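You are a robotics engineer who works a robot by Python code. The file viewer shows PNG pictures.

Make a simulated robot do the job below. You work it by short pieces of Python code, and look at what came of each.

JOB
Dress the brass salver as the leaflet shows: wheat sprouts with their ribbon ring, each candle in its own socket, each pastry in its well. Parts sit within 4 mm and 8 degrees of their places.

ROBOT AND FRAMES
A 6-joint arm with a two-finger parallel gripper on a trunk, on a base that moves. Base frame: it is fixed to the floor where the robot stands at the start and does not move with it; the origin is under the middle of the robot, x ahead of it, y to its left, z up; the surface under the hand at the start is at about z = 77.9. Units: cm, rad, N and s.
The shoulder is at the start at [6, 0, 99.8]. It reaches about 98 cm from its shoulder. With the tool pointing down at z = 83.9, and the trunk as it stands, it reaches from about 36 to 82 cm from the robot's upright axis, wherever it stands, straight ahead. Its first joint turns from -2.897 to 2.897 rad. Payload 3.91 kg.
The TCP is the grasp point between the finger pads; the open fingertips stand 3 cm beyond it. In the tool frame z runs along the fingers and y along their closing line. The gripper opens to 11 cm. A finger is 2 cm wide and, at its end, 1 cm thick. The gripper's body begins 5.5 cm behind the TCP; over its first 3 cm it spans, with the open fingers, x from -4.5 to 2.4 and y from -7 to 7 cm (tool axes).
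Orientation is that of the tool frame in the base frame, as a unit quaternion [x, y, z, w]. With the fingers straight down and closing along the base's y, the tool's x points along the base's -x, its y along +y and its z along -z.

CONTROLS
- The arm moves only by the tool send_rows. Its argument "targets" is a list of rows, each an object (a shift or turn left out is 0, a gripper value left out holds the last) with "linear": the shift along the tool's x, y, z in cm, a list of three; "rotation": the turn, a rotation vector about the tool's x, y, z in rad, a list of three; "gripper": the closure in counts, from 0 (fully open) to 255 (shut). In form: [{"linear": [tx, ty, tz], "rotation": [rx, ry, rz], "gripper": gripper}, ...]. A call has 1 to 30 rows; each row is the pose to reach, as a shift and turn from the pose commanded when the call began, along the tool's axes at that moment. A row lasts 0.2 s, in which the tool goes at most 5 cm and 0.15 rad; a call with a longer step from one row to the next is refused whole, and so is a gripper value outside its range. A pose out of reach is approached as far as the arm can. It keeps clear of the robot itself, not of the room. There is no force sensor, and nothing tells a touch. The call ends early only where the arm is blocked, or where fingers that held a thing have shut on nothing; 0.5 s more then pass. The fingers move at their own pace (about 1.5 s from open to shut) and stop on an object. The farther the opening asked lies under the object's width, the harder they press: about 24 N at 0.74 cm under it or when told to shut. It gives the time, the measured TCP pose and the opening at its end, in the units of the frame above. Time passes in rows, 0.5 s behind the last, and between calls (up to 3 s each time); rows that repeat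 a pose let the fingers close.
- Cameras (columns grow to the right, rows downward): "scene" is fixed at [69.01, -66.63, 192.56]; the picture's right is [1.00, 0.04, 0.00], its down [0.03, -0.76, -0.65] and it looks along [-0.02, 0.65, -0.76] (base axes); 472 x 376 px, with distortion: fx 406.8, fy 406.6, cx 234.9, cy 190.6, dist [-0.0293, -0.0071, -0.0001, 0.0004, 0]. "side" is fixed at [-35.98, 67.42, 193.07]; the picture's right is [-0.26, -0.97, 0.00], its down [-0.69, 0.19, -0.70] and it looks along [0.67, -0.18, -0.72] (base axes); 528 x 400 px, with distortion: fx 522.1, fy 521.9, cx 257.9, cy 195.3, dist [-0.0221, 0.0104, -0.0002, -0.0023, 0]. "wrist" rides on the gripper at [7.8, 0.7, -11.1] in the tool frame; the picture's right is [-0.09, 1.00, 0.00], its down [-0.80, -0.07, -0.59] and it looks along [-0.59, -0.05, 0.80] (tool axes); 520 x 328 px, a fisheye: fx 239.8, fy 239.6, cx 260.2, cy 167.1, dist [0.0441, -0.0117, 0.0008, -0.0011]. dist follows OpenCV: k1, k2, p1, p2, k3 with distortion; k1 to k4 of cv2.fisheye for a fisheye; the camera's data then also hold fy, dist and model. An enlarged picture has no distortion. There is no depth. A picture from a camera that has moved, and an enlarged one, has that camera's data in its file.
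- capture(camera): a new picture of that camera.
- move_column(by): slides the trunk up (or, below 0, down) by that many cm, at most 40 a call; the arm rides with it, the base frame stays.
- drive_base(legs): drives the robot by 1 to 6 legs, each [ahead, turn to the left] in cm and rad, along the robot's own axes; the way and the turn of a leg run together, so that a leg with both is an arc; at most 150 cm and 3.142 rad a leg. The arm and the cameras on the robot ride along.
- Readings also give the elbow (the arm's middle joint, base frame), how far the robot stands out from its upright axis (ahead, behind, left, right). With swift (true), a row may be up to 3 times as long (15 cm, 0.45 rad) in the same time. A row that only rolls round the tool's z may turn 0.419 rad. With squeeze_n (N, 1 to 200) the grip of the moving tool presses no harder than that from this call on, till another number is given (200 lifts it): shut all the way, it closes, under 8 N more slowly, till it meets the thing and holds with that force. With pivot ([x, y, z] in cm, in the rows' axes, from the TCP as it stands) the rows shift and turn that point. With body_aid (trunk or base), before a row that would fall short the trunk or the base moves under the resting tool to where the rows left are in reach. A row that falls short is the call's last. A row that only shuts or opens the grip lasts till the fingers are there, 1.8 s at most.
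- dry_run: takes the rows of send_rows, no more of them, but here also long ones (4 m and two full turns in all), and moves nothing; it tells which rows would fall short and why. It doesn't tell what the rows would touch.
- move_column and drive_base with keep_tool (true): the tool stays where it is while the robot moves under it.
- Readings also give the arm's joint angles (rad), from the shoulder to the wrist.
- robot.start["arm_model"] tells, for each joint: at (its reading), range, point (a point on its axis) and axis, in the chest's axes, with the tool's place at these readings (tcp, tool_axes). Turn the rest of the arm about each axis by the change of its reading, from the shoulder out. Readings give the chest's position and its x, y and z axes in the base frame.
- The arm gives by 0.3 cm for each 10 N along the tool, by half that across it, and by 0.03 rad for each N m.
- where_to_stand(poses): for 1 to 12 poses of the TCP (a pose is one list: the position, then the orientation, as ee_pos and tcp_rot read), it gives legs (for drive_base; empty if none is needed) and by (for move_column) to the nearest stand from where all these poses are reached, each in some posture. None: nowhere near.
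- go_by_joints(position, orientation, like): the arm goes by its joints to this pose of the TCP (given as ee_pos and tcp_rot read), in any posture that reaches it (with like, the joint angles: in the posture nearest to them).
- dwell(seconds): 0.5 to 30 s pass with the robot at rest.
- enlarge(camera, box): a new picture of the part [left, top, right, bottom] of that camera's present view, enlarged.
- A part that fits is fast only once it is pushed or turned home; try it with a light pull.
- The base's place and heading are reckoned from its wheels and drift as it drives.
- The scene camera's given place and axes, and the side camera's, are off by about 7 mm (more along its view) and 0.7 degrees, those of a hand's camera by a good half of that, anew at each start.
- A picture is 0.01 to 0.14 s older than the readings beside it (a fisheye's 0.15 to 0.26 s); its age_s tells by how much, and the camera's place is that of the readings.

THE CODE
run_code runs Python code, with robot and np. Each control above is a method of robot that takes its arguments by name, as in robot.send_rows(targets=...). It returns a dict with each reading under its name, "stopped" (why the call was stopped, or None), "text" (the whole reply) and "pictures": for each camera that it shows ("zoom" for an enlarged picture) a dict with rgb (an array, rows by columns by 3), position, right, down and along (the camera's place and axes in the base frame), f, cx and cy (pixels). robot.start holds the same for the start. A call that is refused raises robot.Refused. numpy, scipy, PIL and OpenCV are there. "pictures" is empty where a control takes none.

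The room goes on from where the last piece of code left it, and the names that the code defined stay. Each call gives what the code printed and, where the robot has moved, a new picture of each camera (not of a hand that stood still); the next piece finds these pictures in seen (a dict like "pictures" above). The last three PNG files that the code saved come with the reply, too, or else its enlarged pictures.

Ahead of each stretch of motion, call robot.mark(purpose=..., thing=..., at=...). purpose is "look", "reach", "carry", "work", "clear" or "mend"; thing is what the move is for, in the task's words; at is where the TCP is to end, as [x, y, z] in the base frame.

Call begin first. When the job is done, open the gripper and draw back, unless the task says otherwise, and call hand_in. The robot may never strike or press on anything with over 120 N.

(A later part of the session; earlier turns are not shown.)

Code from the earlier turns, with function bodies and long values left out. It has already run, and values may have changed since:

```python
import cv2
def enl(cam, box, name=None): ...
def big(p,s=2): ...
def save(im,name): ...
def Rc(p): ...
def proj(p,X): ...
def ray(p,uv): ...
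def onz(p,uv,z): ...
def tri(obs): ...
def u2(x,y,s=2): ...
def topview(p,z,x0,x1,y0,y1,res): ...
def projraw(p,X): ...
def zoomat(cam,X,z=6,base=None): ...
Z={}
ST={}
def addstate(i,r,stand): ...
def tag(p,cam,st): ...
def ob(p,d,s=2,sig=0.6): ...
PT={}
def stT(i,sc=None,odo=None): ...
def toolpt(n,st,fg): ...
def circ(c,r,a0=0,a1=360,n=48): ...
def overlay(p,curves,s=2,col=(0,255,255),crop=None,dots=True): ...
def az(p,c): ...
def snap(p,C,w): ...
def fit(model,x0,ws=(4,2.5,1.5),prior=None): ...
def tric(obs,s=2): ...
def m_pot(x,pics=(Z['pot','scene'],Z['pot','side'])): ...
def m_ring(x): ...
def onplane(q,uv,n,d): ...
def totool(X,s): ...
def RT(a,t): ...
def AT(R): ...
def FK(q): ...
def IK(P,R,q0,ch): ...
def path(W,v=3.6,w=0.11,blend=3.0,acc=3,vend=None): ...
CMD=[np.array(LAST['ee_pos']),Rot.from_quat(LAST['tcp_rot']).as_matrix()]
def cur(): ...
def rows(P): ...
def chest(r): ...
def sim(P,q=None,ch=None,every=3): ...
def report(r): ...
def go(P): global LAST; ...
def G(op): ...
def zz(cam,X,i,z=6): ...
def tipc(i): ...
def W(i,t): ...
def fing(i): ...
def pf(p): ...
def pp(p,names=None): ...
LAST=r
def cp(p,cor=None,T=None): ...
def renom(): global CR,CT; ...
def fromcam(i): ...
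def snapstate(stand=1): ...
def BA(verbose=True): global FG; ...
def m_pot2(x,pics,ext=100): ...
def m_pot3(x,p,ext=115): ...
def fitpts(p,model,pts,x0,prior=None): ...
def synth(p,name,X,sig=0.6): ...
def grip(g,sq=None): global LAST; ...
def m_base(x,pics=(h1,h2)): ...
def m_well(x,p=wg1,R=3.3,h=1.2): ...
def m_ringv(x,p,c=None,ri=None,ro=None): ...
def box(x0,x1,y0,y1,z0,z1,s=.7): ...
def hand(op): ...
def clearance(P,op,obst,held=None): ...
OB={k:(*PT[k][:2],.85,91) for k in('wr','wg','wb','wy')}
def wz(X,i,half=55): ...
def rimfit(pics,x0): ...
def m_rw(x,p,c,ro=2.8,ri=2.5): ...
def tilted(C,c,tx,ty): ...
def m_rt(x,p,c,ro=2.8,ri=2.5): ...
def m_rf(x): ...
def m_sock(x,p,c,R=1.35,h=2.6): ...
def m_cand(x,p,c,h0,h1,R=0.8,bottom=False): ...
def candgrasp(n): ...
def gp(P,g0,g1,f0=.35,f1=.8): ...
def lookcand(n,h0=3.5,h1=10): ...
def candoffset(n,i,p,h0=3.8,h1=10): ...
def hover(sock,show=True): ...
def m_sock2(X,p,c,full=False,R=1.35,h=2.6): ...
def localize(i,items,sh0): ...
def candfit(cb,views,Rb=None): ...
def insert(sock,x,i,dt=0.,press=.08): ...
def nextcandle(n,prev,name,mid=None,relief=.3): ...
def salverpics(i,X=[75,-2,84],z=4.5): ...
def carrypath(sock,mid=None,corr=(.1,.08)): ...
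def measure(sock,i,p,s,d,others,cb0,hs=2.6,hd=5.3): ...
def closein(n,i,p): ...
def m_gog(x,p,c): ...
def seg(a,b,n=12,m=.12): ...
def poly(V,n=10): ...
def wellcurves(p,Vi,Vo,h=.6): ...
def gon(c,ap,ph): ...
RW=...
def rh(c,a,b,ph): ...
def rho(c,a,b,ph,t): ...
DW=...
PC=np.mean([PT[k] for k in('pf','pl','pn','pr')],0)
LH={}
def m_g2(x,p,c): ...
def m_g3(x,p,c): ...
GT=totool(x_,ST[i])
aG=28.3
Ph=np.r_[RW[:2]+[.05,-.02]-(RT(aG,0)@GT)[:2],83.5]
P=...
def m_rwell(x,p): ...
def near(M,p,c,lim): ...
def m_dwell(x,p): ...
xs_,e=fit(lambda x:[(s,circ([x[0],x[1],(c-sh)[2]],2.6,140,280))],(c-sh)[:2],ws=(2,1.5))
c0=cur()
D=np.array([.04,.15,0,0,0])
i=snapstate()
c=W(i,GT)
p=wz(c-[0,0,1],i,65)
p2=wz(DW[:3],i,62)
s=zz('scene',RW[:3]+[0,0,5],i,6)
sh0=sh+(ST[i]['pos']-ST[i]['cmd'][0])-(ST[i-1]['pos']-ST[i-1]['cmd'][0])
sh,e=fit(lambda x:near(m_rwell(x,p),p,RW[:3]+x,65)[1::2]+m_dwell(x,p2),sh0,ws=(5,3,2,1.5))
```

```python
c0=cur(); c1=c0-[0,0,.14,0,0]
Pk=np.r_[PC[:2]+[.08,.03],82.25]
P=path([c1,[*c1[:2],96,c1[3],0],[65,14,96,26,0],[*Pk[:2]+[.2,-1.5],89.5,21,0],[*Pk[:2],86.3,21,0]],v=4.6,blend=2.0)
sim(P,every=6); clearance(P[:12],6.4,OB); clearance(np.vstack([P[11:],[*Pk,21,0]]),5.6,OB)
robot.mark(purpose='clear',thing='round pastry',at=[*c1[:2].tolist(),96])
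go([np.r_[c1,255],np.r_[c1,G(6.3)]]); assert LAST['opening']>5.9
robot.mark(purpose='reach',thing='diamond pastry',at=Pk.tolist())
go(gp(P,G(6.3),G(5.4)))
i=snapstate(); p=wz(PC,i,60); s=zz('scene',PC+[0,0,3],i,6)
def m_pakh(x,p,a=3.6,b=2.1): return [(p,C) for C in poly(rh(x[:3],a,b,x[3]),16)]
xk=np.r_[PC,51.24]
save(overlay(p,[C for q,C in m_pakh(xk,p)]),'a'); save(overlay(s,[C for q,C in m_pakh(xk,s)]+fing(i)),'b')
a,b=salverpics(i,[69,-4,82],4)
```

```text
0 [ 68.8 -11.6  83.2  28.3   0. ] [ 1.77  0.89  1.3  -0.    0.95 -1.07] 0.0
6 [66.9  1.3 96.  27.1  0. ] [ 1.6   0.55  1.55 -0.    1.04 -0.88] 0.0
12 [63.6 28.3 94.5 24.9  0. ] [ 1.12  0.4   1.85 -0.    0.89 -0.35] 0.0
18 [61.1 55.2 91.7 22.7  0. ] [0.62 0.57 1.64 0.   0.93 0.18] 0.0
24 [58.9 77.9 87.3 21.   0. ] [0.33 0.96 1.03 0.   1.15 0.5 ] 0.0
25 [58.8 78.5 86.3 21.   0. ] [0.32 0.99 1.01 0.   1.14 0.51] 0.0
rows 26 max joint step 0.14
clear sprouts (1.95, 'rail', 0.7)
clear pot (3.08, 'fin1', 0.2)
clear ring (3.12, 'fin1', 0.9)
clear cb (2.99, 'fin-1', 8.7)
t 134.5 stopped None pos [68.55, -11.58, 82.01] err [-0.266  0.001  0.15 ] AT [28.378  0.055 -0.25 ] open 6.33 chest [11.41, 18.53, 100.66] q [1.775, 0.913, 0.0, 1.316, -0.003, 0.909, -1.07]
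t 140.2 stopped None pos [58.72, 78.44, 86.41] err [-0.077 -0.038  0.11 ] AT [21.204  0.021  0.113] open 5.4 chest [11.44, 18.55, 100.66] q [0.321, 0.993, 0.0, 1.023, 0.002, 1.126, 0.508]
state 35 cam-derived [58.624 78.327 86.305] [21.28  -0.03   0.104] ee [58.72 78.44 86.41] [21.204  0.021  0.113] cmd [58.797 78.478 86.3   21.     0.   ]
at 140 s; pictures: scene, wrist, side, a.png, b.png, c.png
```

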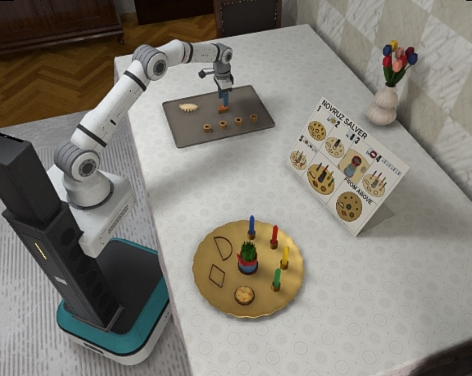

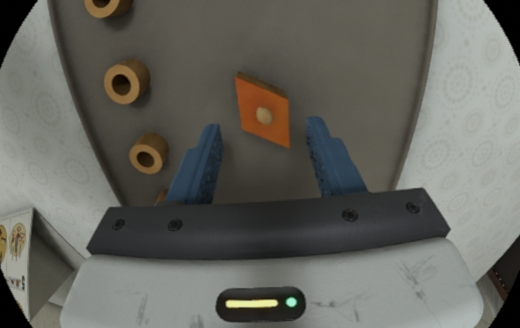

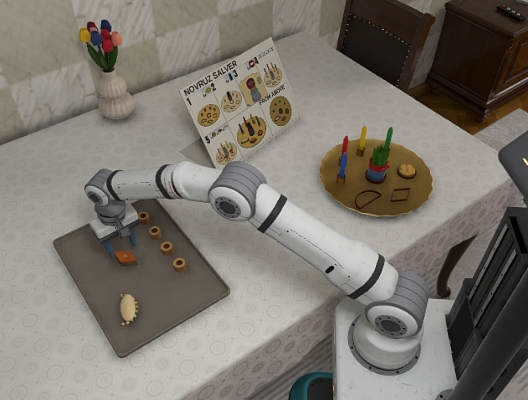

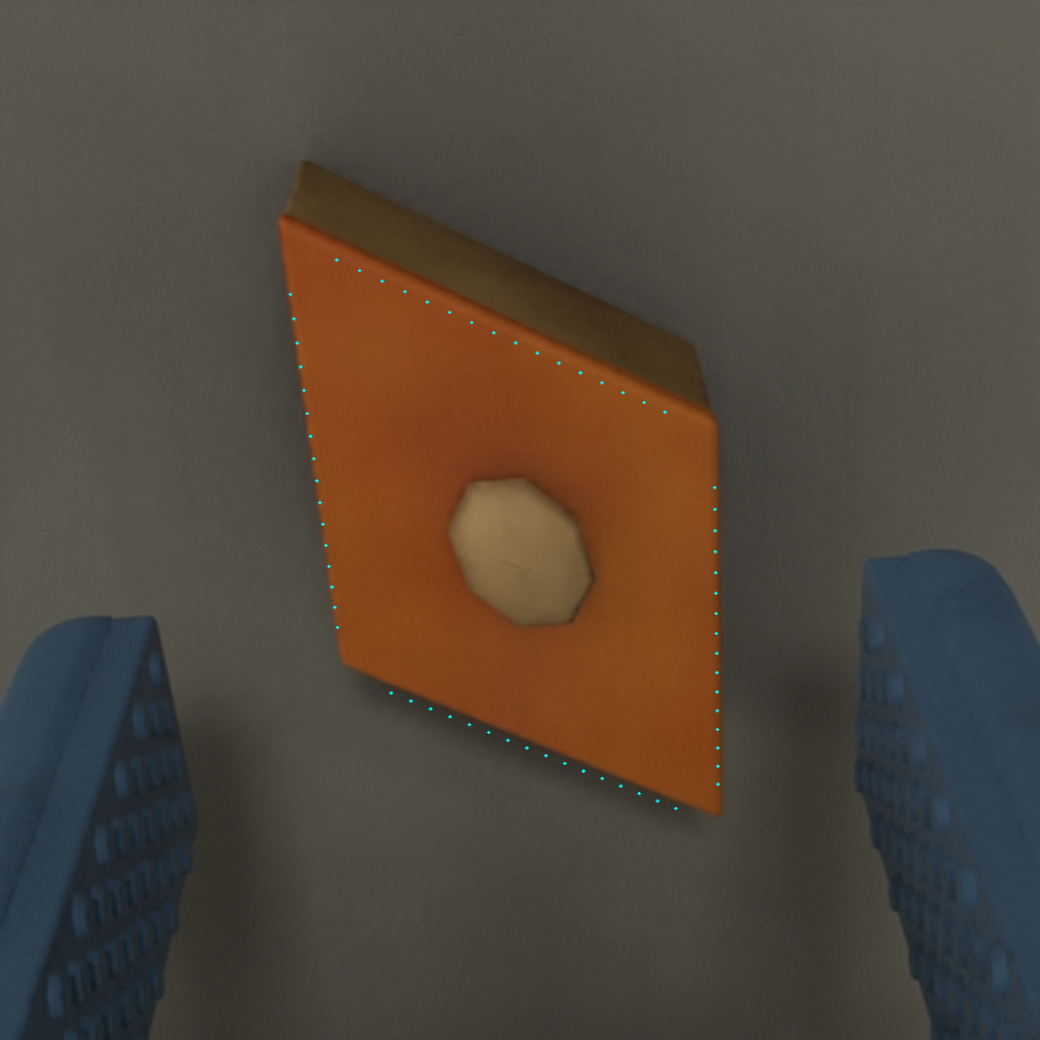

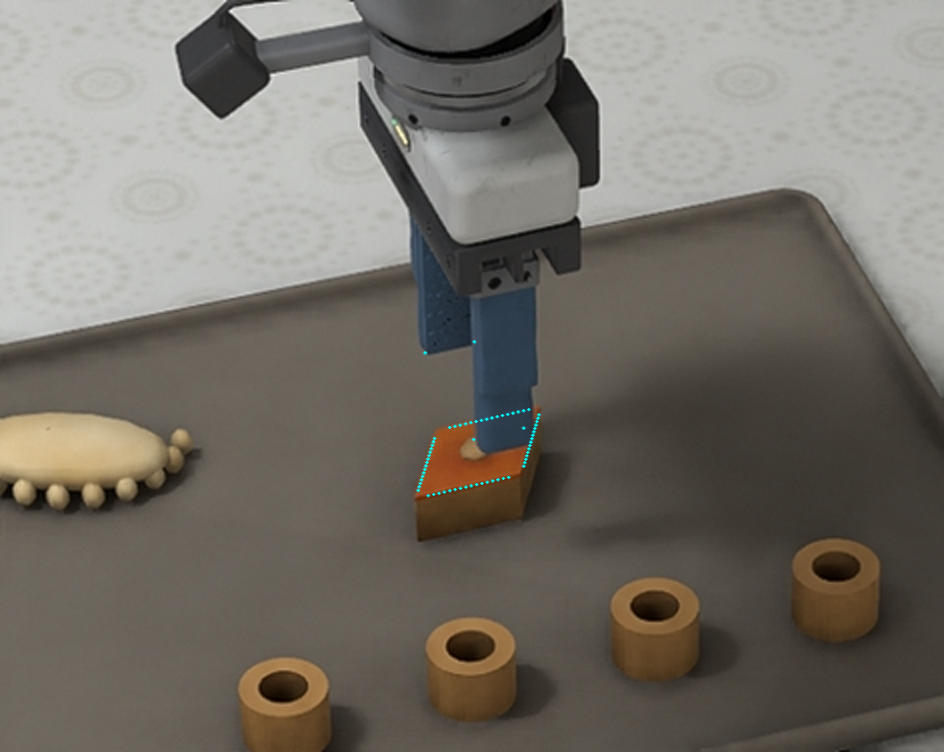

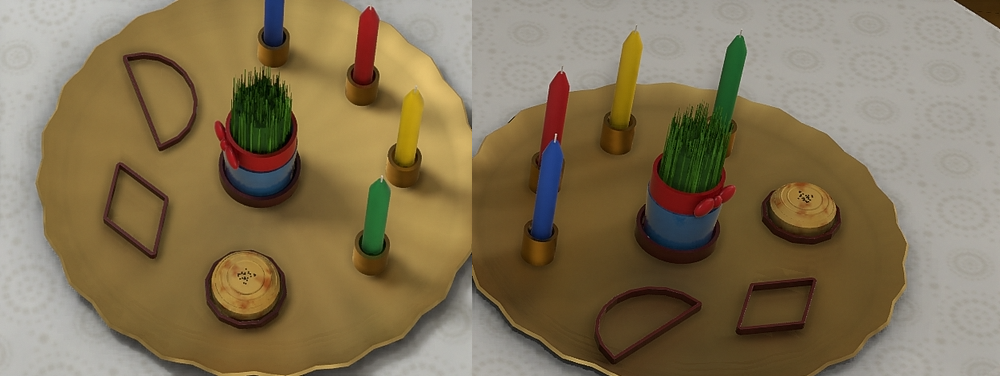

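```python
x_,e=fit(lambda x:m_pakh(x,p),xk+[-.12,-.05,0,0],ws=(5,3,2,1.5),prior=lambda x:(x[2]-80.35)/.05); t=totool(x_[:3],ST[i]); print(x_,e,t)
tg=cur(); tg[:3]+=ST[i]['R']@(t-[0,0,1.8]); print(tg); assert np.linalg.norm(tg[:3]-Pk)<.4
r=go(path([cur(),tg],v=1.6,acc=2))
i=snapstate(); p=wz(PC,i,70)
x_,e=fit(lambda x:m_pakh(x,p),[*W(i,[0,0,1.8]),x_[3]],ws=(8,5,3,2,1.5)); t=totool(x_[:3],ST[i]); print(x_,e,t); assert np.abs(t[:2]).max()<.25
r=grip(255,9); assert 3.2<r['opening']<3.9
i=snapstate(); p=wz(PC,i,70)
x_,e=fit(lambda x:m_pakh(x,p),[*W(i,t*[1,0,1]),x_[3]],ws=(5,3,2,1.5)); KT=totool(x_[:3],ST[i]); krel=x_[3]-AT(ST[i]['R'])[0]; print(x_,e,KT,krel)
save(overlay(p,[C for q,C in m_pakh(x_,p)]),'a')
c0=cur(); aK=DW[5]-krel; Ph=np.r_[DW[:2]+[.12,.08]-(RT(aK,0)@KT)[:2],84.8]
P=path([c0,c0+[0,0,6,0,0],[58,20,91,65,0],[*Ph[:2]+[-1.2,0],90,aK,0],[*Ph[:2],86,aK,0],[*Ph,aK,0]],v=4.4,blend=1.8,acc=3)
heldk=np.vstack([circ([0,0,3.8],3.6),circ([0,0,1.8],3.6)])
sim(P,every=5); clearance(np.vstack([P,P[-1]-[0,0,2.7,0,0]]),3.6,OB,heldk)
```

```text
[58.513 78.382 80.56  51.317] 0.21029311764812894 [0.08  0.082 5.744]
[58.689 78.531 82.356 21.     0.   ]
t 141.4 stopped None pos [58.74, 78.49, 82.41] err [ 0.051 -0.041  0.054] AT [20.979  0.042  0.225] open 5.4 chest [11.45, 18.56, 100.65] q [0.321, 1.042, 0.0, 1.037, 0.002, 1.065, 0.513]
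state 36 cam-derived [58.572 78.389 82.33 ] [21.127 -0.063  0.131] ee [58.74 78.49 82.41] [20.979  0.042  0.225] cmd [58.689 78.531 82.356 21.     0.   ]
[58.582 78.374 80.327 51.337] 0.21538510041624437 [-0.006 -0.022  2.003]
t 143.5 stopped None pos [58.55, 78.6, 82.46] err [-0.139  0.069  0.104] AT [20.979 -0.092  0.134] open 3.36 chest [11.45, 18.56, 100.65] q [0.321, 1.045, 0.0, 1.03, 0.002, 1.07, 0.513]
state 37 cam-derived [58.673 78.626 82.412] [21.065 -0.133 -0.036] ee [58.55 78.6  82.46] [20.979 -0.092  0.134] cmd [58.689 78.531 82.356 21.     0.   ]
[58.744 78.573 80.384 49.477] 0.05738188270125021 [-0.052 -0.073  2.029] 28.41204395195207
0 [58.7 78.5 83.6 21.   0. ] [0.32 1.02 1.03 0.   1.09 0.51] 0.0
5 [58.5 62.8 89.1 32.8  0. ] [0.49 0.66 1.56 0.   0.92 0.14] 0.0
10 [58.2 41.  90.1 49.2  0. ] [ 0.84  0.42  1.97  0.    0.75 -0.5 ] 0.0
15 [58.  19.1 90.9 65.6  0. ] [ 1.31  0.34  2.06  0.    0.74 -1.26] 0.0
20 [58.7 -2.8 90.  81.1  0. ] [ 1.74  0.51  1.81  0.    0.82 -1.96] 0.0
23 [60.  -5.1 84.8 82.8  0. ] [ 1.76  0.64  1.76  0.    0.75 -2.01] 0.0
rows 24 max joint step 0.17
clear sprouts (1.88, 'rail', 24.0)
clear pot (3.98, 'held', 23.0)
clear ring (2.87, 'rail', 24.0)
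at 144 s; pictures: scene, wrist, side, a.png
```

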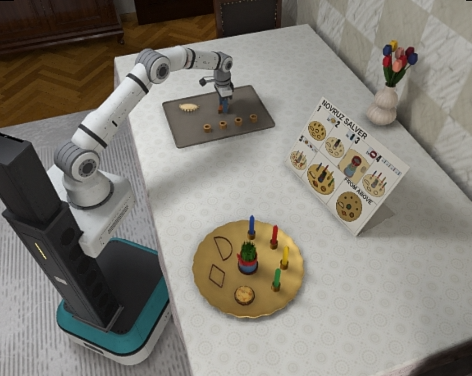

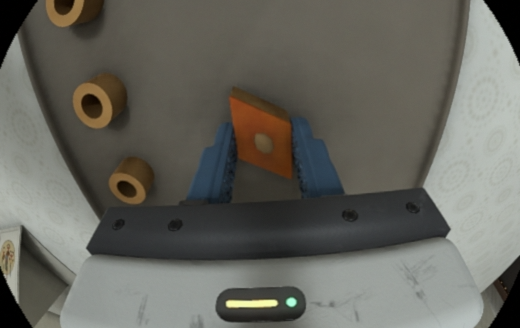

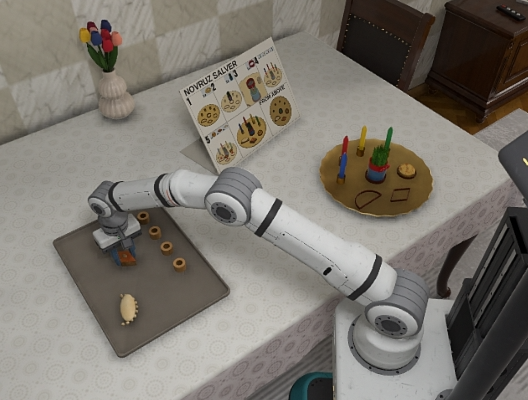

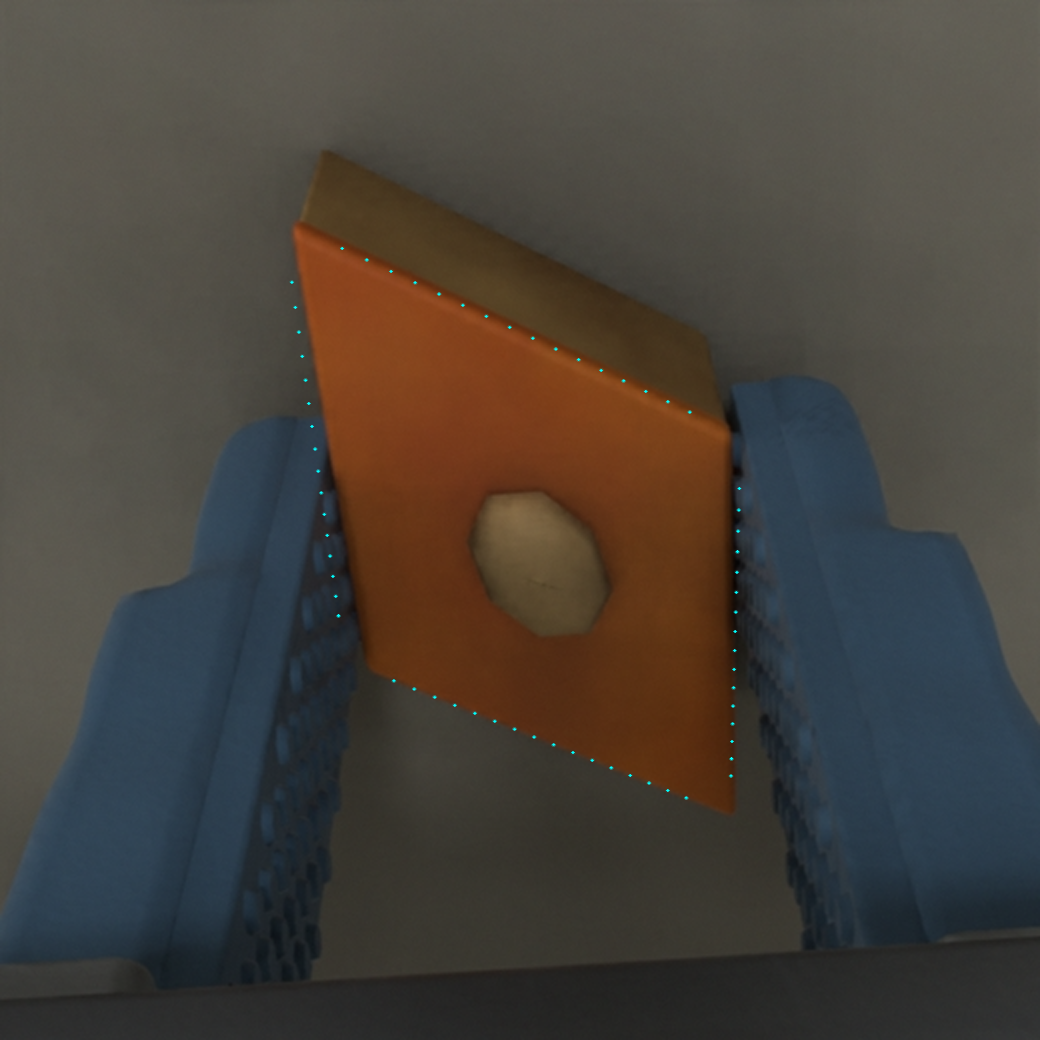

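```python
q=cp(p); zt=W(i,[0,0,2.0])[2]
V=np.array([totool(onz(q,u2(*uv),zt),ST[i]) for uv in [(293,224),(732,431),(736,815),(368,668)]]); print(V,V.mean(0),'width',(V[1,1]+V[2,1]-V[0,1]-V[3,1])/2,'sides',np.linalg.norm(V-np.roll(V,1,0),axis=1))
```

```text
[[ 3.087 -1.707  2.008]
 [ 1.01   1.701  2.001]
 [-3.203  1.703  1.991]
 [-1.133 -1.707  1.998]] [-0.06  -0.002  2.   ] width 3.4089753954802586 sides [4.22  3.991 4.213 3.989]
at 144 s; pictures: none, as the robot has not moved
```

```python
def go(P,**kw):
    global LAST
    P=np.atleast_2d(P)
    for k in range(0,len(P),30):
        Q=P[k:k+30]; r=robot.send_rows(targets=rows(Q),**kw); LAST=r; CMD[0]=Q[-1][:3].copy();CMD[1]=RT(*Q[-1][3:5])
        if r['stopped']: print(r['text']); break
    report(r); return r
KT=np.array([-.06,0,2.0]); krel=30.26; aK=DW[5]-krel; Ph=np.r_[DW[:2]+[.12,.08]-(RT(aK,0)@KT)[:2],84.8]
P=path([c0,c0+[0,0,6,0,0],[58,20,91,65,0],[*Ph[:2]+[-1.2,0],90,aK,0],[*Ph[:2],86,aK,0],[*Ph,aK,0]],v=4.2,blend=1.8,acc=3)
robot.mark(purpose='carry',thing='diamond pastry',at=[*Ph[:2].tolist(),82.2])
r=go(P,squeeze_n=4)
i=snapstate(); c=W(i,KT); p=wz(c-[0,0,2],i,70); s=zz('scene',DW[:3]+[0,0,4],i,6); d=zz('side',DW[:3]+[0,0,4],i,6)
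xk=np.r_[c,AT(ST[i]['R'])[0]+krel]
save(overlay(p,[C for q,C in m_dwell(np.zeros(3),p)+m_pakh(xk,p)]),'a'); save(np.hstack([overlay(q_,[C for q,C in m_pakh(xk,q_)],s=3,crop=(c,600,700)) for q_ in(s,d)]),'b')
```

```text
t 148.9 stopped None pos [59.81, -5.24, 84.74] err [-0.216 -0.141 -0.06 ] AT [80.594 -0.175  0.148] open 3.09 chest [11.45, 18.52, 100.65] q [1.761, 0.648, 0.0, 1.761, -0.007, 0.735, -1.963]
state 38 cam-derived [59.782 -4.98  84.827] [80.758 -0.288  0.258] ee [59.81 -5.24 84.74] [80.594 -0.175  0.148] cmd [60.026 -5.099 84.8   80.933  0.   ]
at 149 s; pictures: scene, wrist, side, a.png, b.png
```

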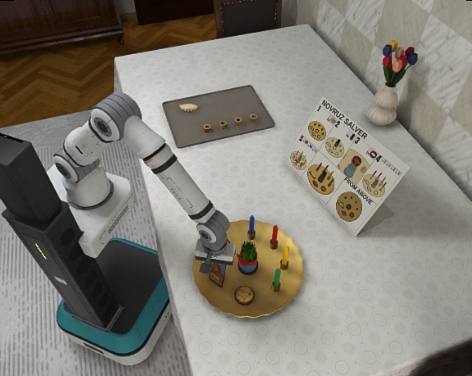

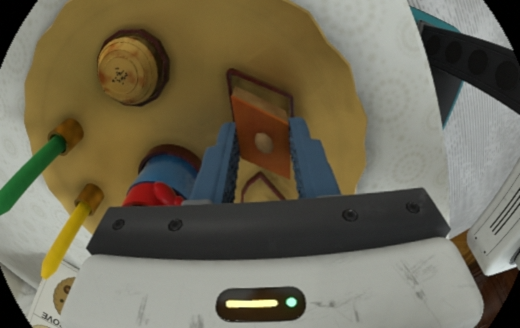

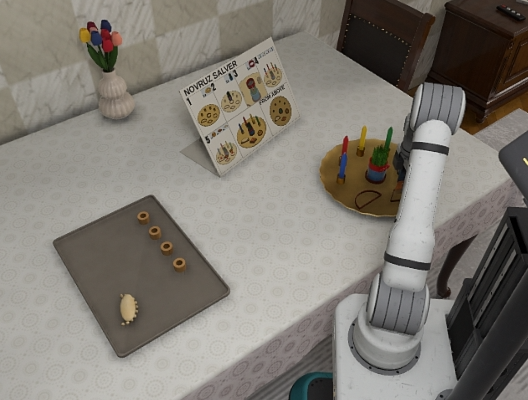

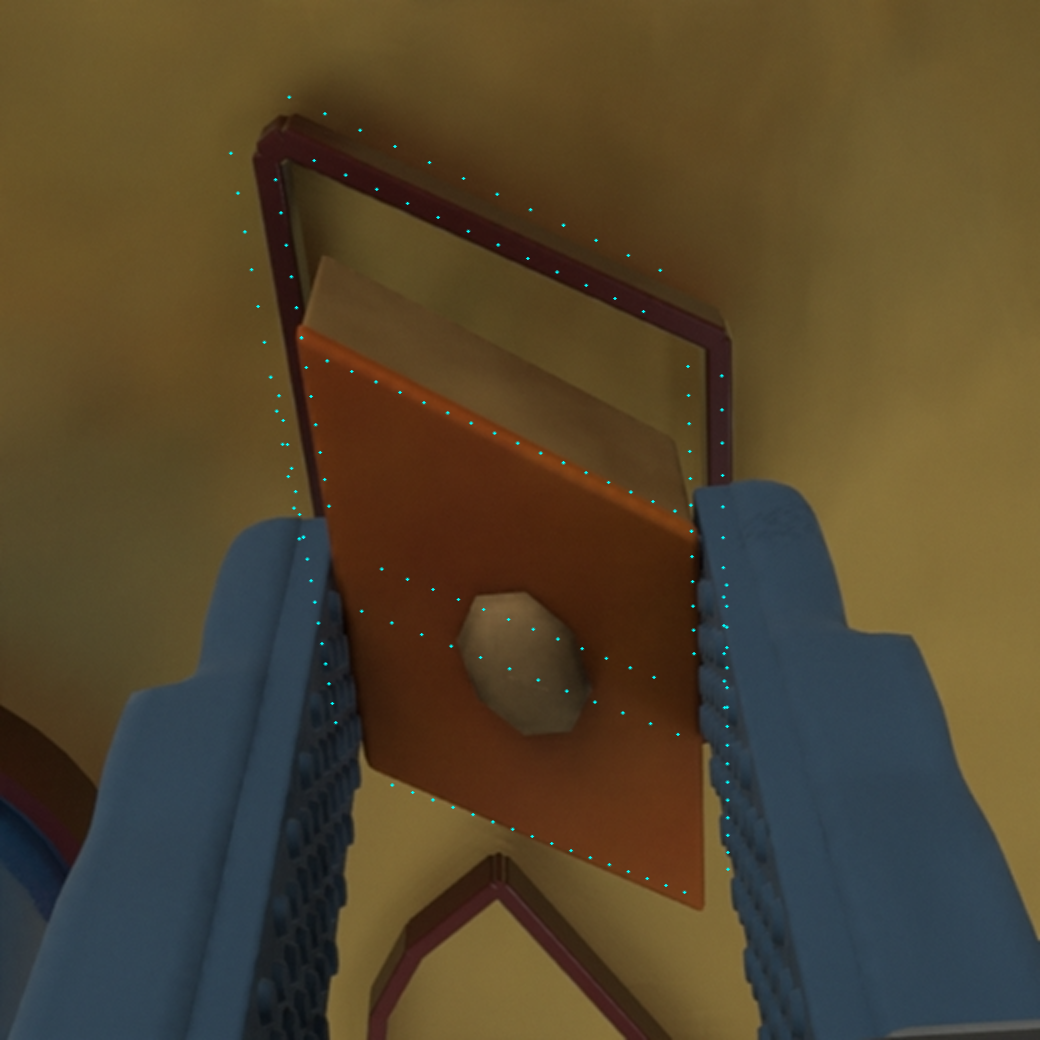

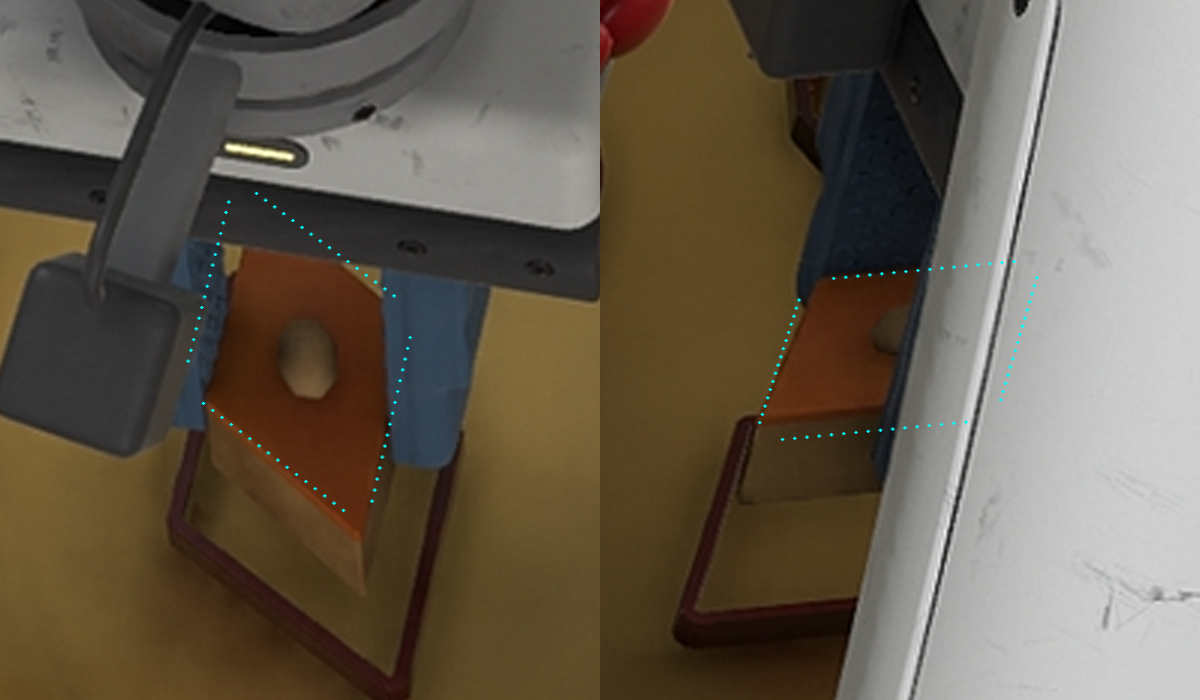

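```python
q=cp(p)
V=np.array([onz(q,u2(*uv),c[2]) for uv in [(298,326),(698,534),(704,910),(369,766)]]); pc=V.mean(0); print('pastry',pc,totool(pc,ST[i]),[totool(v,ST[i]) for v in V])
Vi=rh(DW[:3],*DW[3:6])
s1=onz(q,u2(281,161),DW[2])-Vi[2]; s2=onz(q,u2(706,348),DW[2])-Vi[1]; print(s1,s2)
def m_(x):
    M=m_dwell(x,p); return [(p,M[0][1][7:]),(p,M[1][1][7:]),M[2],(p,M[5][1][:6]),(p,M[4][1][:3])]
sh,e=fit(m_,(s1+s2)/2,ws=(4,2,1.5),prior=lambda x:x[2]/.05); dl=DW[:3]+sh-pc; print(sh,e,'delta',dl)
assert np.linalg.norm(sh-(s1+s2)/2)<.15 and np.linalg.norm(dl[:2])<.35 and np.linalg.norm(s1-s2)<.15
c0=cur(); D=np.r_[dl[:2],0,.2,0]; T=-dl[2]-1.4+.03; print(T); assert 2.4<T<2.85
r=go([np.r_[c0+D*min(1,(k+1)/2)-[0,0,z*T,0,0],G(2.85)] for k,z in enumerate([.17,.42,.65,.83,.94,1])])
i=snapstate(); pw=tag(enl('wrist',[190,50,330,190]),'wrist',i); save(big(pw),'b')
robot.mark(purpose='clear',thing='diamond pastry',at=(cur()[:3]+[0,0,8]).tolist())
r=grip(G(5.0))
i=snapstate(); p=tag(enl('wrist',[190,50,330,190]),'wrist',i); save(big(p),'a')
```

```text
pastry [59.775 -4.938 82.827] [-0.051  0.005  2.   ] [array([ 3.101, -1.565,  2.009]), array([1.007, 1.575, 2.012]), array([-3.178,  1.575,  1.991]), array([-1.133, -1.567,  1.988])]
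[-0.135  0.286  0.   ] [-0.116  0.19   0.   ]
[-0.157  0.258 -0.051] 0.06513758659113619 delta [-0.016  0.076 -4.038]
2.6681681450267876
t 150.3 stopped None pos [59.74, -5.03, 82.23] err [-0.27  -0.007  0.098] AT [81.078 -0.1    0.236] open 3.1 chest [11.41, 18.54, 100.66] q [1.761, 0.689, 0.0, 1.77, -0.007, 0.682, -1.97]
state 39 cam-derived [59.819 -5.068 82.19 ] [81.129 -0.211  0.082] ee [59.74 -5.03 82.23] [81.078 -0.1    0.236] cmd [60.01  -5.023 82.132 81.133  0.   ]
t 151.1 stopped None pos [59.86, -4.97, 81.97] err [-0.15   0.053 -0.162] AT [81.078 -0.1    0.236] open 5.0 chest [11.45, 18.52, 100.65] q [1.761, 0.693, 0.0, 1.772, -0.007, 0.677, -1.97]
state 40 cam-derived [59.703 -5.1   82.028] [81.128 -0.226  0.111] ee [59.86 -4.97 81.97] [81.078 -0.1    0.236] cmd [60.01  -5.023 82.132 81.133  0.   ]
at 151 s; pictures: scene, wrist, side, b.png, a.png
```

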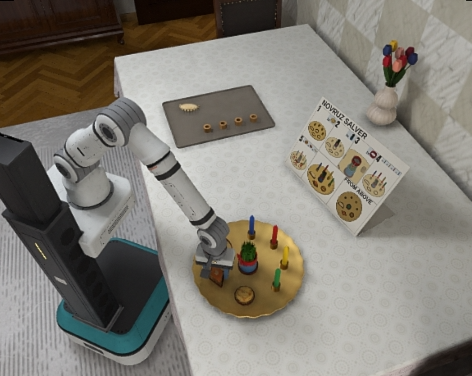

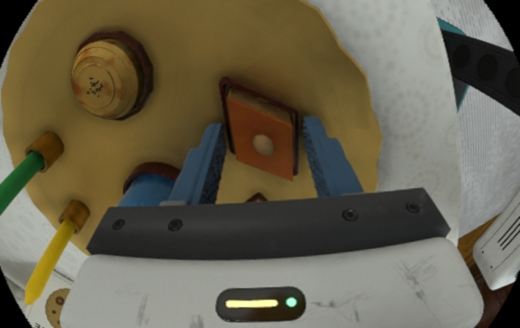

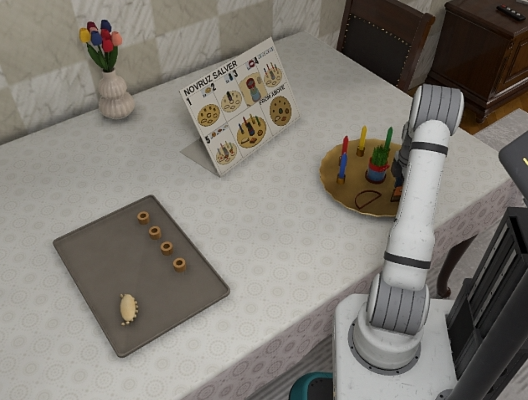

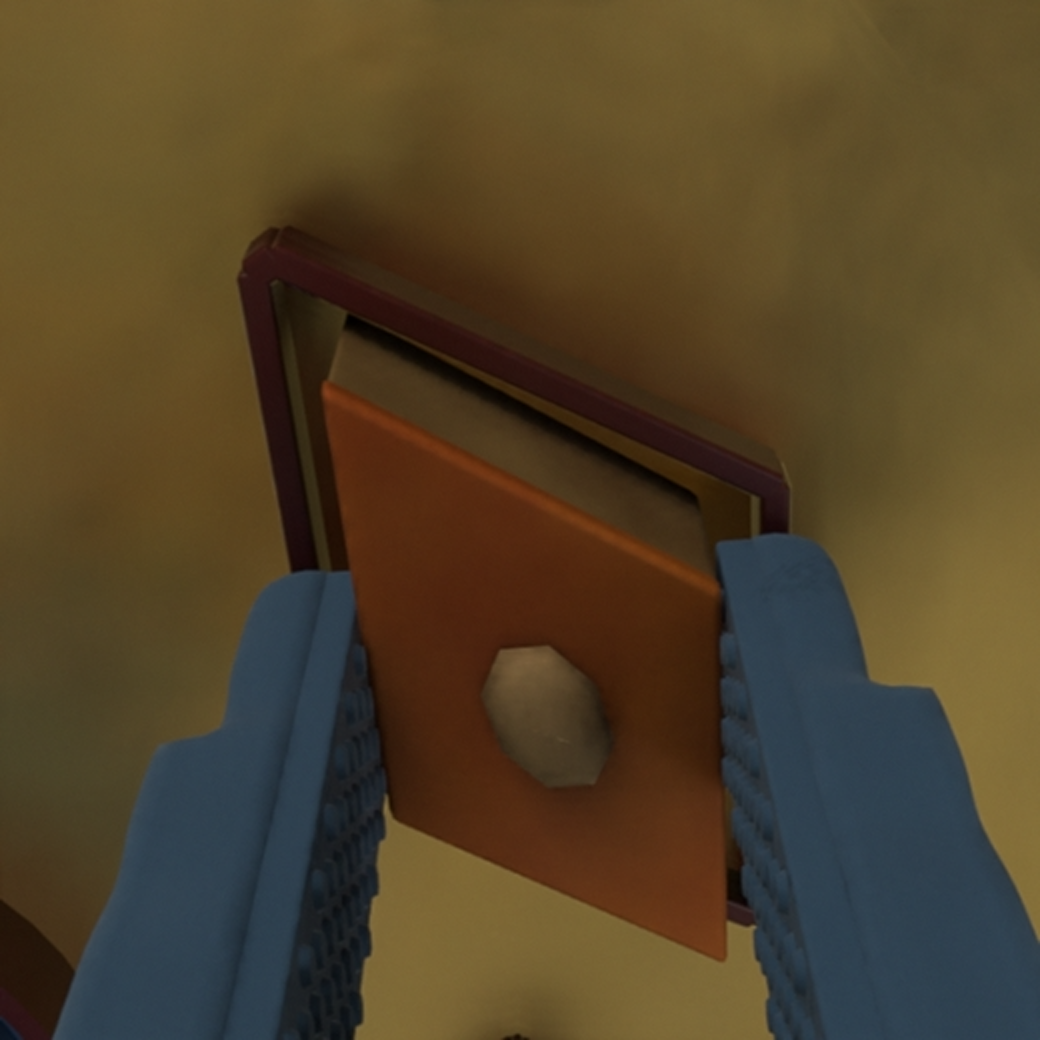

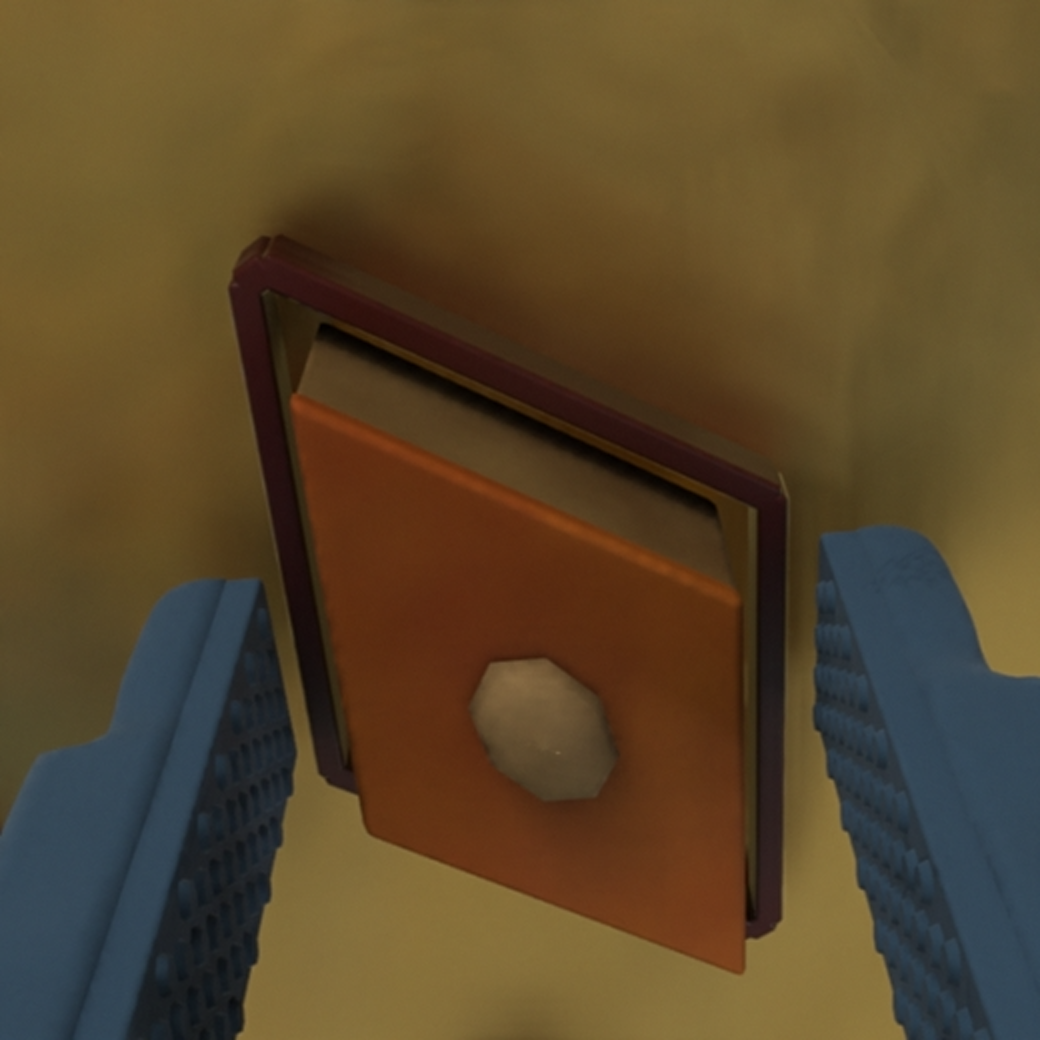

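```python
q=cp(p); V=np.array([totool(onz(q,u2(*uv),W(i,[0,0,1.85])[2]),ST[i]) for uv in [(289,394),(743,600),(745,975),(367,833)]]); print('width',(V[1,1]+V[2,1]-V[0,1]-V[3,1])/2,'sides',np.linalg.norm(V-np.roll(V,1,0),axis=1))
Mb=(PT['b0']+PT['b10'])/2; v=PT['b10']-PT['b0']; aS=np.degrees(np.arctan2(v[1],v[0])); bul=np.array([np.sin(np.radians(aS)),-np.cos(np.radians(aS)),0])
Ps=np.r_[(Mb+1.85*bul)[:2]+[.08,.03],82.0]; print(Mb,aS,Ps)
c0=cur()
P=path([c0,[*c0[:2],86.5,c0[3],0],[*c0[:2]+[-1.2,0],90,c0[3],0],[54.5,20,91,62,0],[*Ps[:2]+[.3,-1.5],89.5,aS,0],[*Ps[:2],86.3,aS,0]],v=4.5,blend=1.8)
sim(P,every=6); clearance(P[:12],5,OB); clearance(np.vstack([P[11:],[*Ps,aS,0]]),6,OB)
robot.mark(purpose='reach',thing='half-moon pastry',at=Ps.tolist())
go(gp(P,G(5.0),G(5.9)))
i=snapstate(); p=wz(Mb+1.85*bul,i,70); s=zz('scene',Mb+[0,0,3],i,6); d=zz('side',Mb+[0,0,3],i,6)
BN=['b0','b3','b4','b5','b6','b7','b10']; pp(p,BN)
save(overlay(p,[PT[n][None] for n in BN]),'a'); save(np.hstack([overlay(q_,[PT[n][None] for n in BN]+fing(i),s=2,crop=(Mb+[0,-2,1],600,600)) for q_ in(s,d)]),'b')
a,b=salverpics(i,[66,-2,81],4.5)
```

```text
width 3.582767419814007 sides [4.267 4.172 4.215 4.134]
[43.009 81.158 78.91 ] -3.108423454089737 [42.989 79.341 82.   ]
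0 [60.  -5.  83.4 81.1  0. ] [ 1.76  0.66  1.76  0.    0.72 -1.98] 0.0
6 [55.7 13.1 90.7 67.3  0. ] [ 1.46  0.32  2.1  -0.    0.72 -1.43] 0.0
12 [50.8 39.3 90.5 40.3  0. ] [ 0.81  0.26  2.2  -0.    0.68 -0.31] 0.0
18 [45.7 65.5 89.8 10.8  0. ] [ 0.29  0.51  1.82 -0.    0.82  0.72] 0.0
23 [43.  79.3 86.3 -3.1  0. ] [ 0.12  0.77  1.44 -0.    0.93  1.14] 0.0
rows 24 max joint step 0.2
clear sprouts (1.86, 'rail', 0.0)
clear pot (3.48, 'fin-1', 0.0)
clear ring (3.56, 'fin-1', 0.0)
t 156.4 stopped None pos [43.13, 79.4, 86.21] err [ 0.141  0.059 -0.09 ] AT [-3.208 -0.111 -0.118] open 5.92 chest [11.44, 18.54, 100.65] q [0.115, 0.785, 0.0, 1.438, 0.0, 0.918, 1.141]
state 41 cam-derived [42.825 79.439 86.339] [-3.043 -0.017 -0.083] ee [43.13 79.4  86.21] [-3.208 -0.111 -0.118] cmd [42.989 79.341 86.3   -3.108  0.   ]
b0 (662.2, 172.6); b3 (401.2, 364.2); b4 (369.3, 473.3); b5 (369.7, 581.7); b6 (398.0, 679.5); b7 (445.7, 759.0); b10 (679.1, 854.5);
at 156 s; pictures: scene, wrist, side, a.png, b.png, c.png
```

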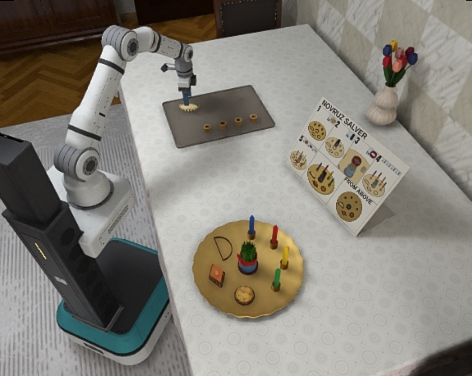

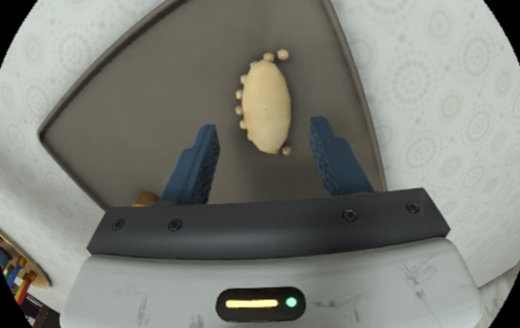

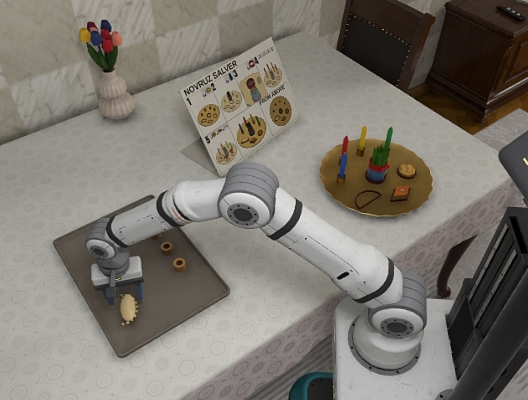

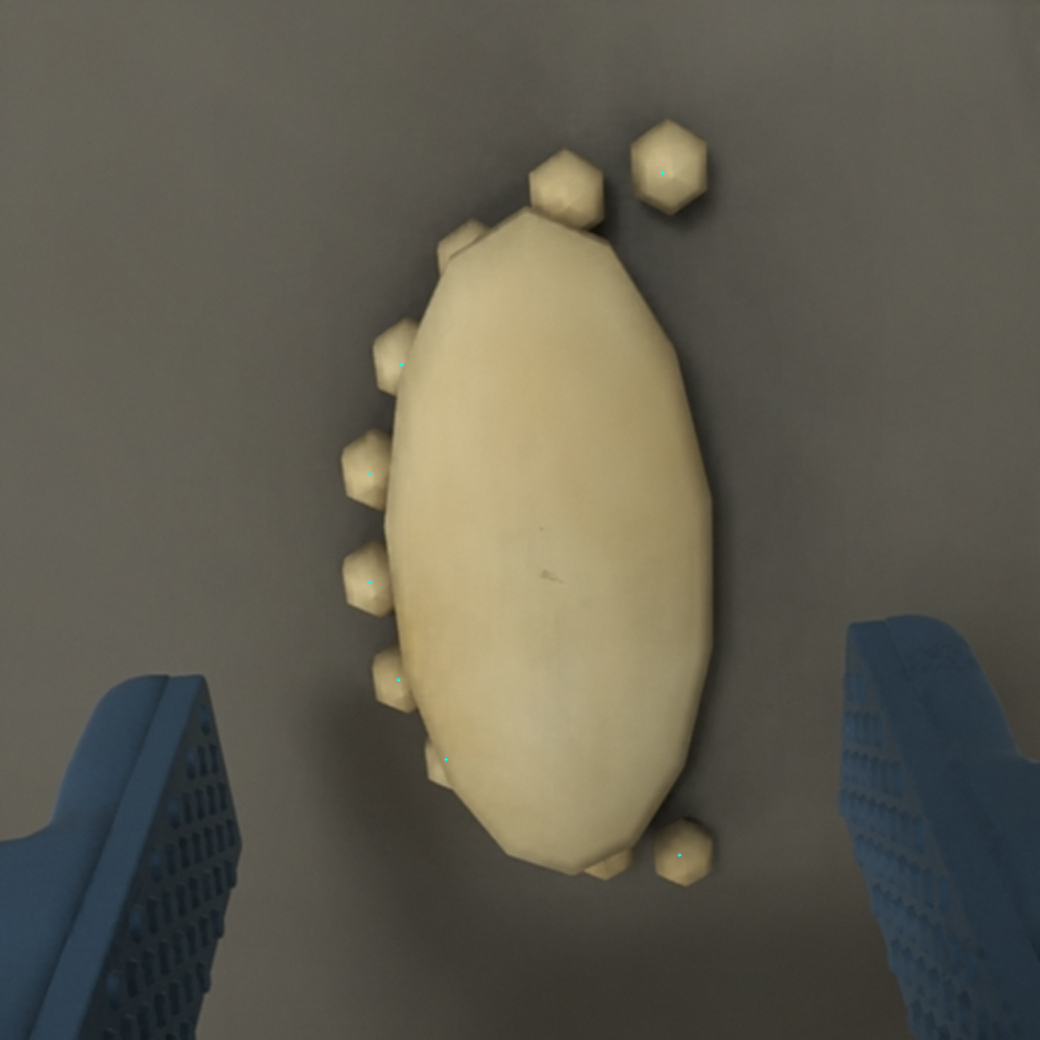

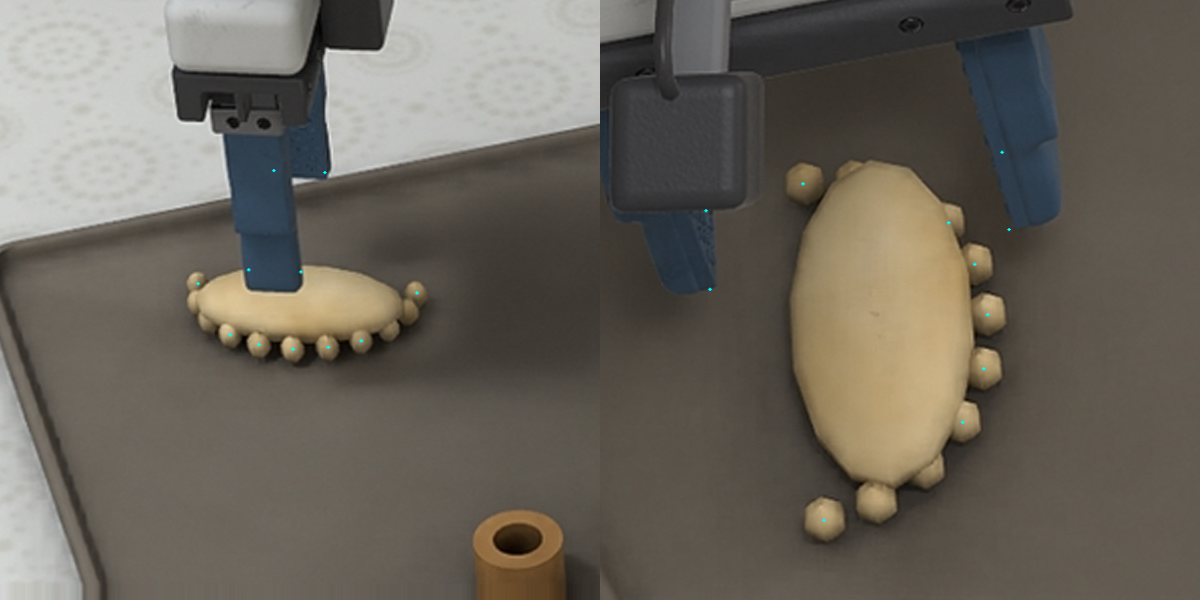

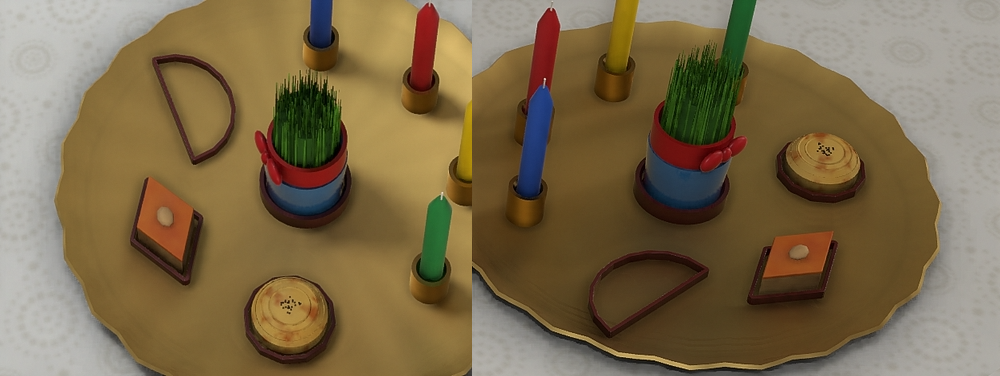

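```python
q=cp(p); e0,e10=onz(q,u2(669,166),78.9),onz(q,u2(684,852),78.9); Mw=(e0+e10)/2; v=e10-e0; print(Mw,np.linalg.norm(v)/2,np.degrees(np.arctan2(v[1],v[0])))
ax=np.array([-bul[1],bul[0],0])
for uv,z in [((385,525),79.45),((713,560),79.45),((713,640),79.45),((375,579),78.9),((548,575),80.5),((527,208),79.45),((575,874),79.45)]: X=onz(q,u2(*uv),z)-Mw; print(uv,round(X@bul,2),round(X@ax,2))
def offpoly(V,t):
    n=len(V); N=[];
    for k in range(n): e_=V[(k+1)%n]-V[k]; N.append(np.array([e_[1],-e_[0],0])/np.linalg.norm(e_))
    return np.array([V[k]+t*(N[k-1]+N[k])/(1+N[k-1]@N[k]) for k in range(n)])
def halfel(c,a,b,ph,n=10):
    u=np.array([np.cos(np.radians(ph)),np.sin(np.radians(ph)),0]); w=np.array([-u[1],u[0],0]); t=np.linspace(-np.pi/2,np.pi/2,n+1)
    return np.array(c)+b*np.cos(t)[:,None]*u+a*np.sin(t)[:,None]*w
def m_cw(x,p,n=10): V=halfel(x[:3],x[3],x[4],x[5],n); return wellcurves(p,offpoly(V,.275),offpoly(V,.275+x[6]))
u21=np.array([np.cos(np.radians(21.3)),np.sin(np.radians(21.3)),0]); c=(PT['c1']+PT['c2'])/2+.43*u21; c[2]=78.84
for n in (8,9,10,12):
    x,e=fit(lambda x:sum([m_cw(x,p_,n) for p_ in (Z['wells','scene'],Z['wells','side'],a,b)],[]),[*c,4.3,3.7,21.3,.3],ws=(2,1.5,1.25)); print(n,x,e)
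    if n==10: CW=x
save(np.hstack([overlay(p_,[C for q,C in m_cw(CW,p_)],s=3,crop=(CW[:3]+2*u21,550,550)) for p_ in (Z['wells','scene'],Z['wells','side'])]),'a')
ims=[]
for cam,(L,H) in LH.items():
    M=np.array([[50,0,-56*50],[0,-50,11*50],[0,0,1]]); im=np.clip(cv2.warpPerspective(L['rgb'],M@H,(550,600),flags=cv2.INTER_CUBIC)*1.6,0,255).astype(np.uint8)
    for X in halfel(CW[:3],4.224,3.66,CW[5]): cv2.circle(im,tuple((M@[X[0],X[1],1])[:2].astype(int).tolist()),3,(0,255,255),-1)
    ims.append(im)
save(np.hstack(ims),'b')
```

```text
[42.97 81.23 78.9 ] 4.2347704987848775 -3.1522515462814904
(385, 525) 3.39 -0.86
(713, 560) -0.37 -0.12
(713, 640) -0.36 0.89
(375, 579) 3.66 0.0
(548, 575) 1.55 -0.54
(527, 208) 1.5 -4.07
(575, 874) 1.5 4.11
8 [60.291  5.065 78.85   4.235  3.633 21.244  0.283] 0.24917358131358153
9 [60.292  5.067 78.844  4.221  3.626 21.188  0.284] 0.24808229280502597
10 [60.291  5.064 78.847  4.213  3.609 21.231  0.282] 0.22196568007512593
12 [60.299  5.068 78.847  4.203  3.592 21.198  0.287] 0.21716215357144625
at 156 s; pictures: a.png, b.png
```

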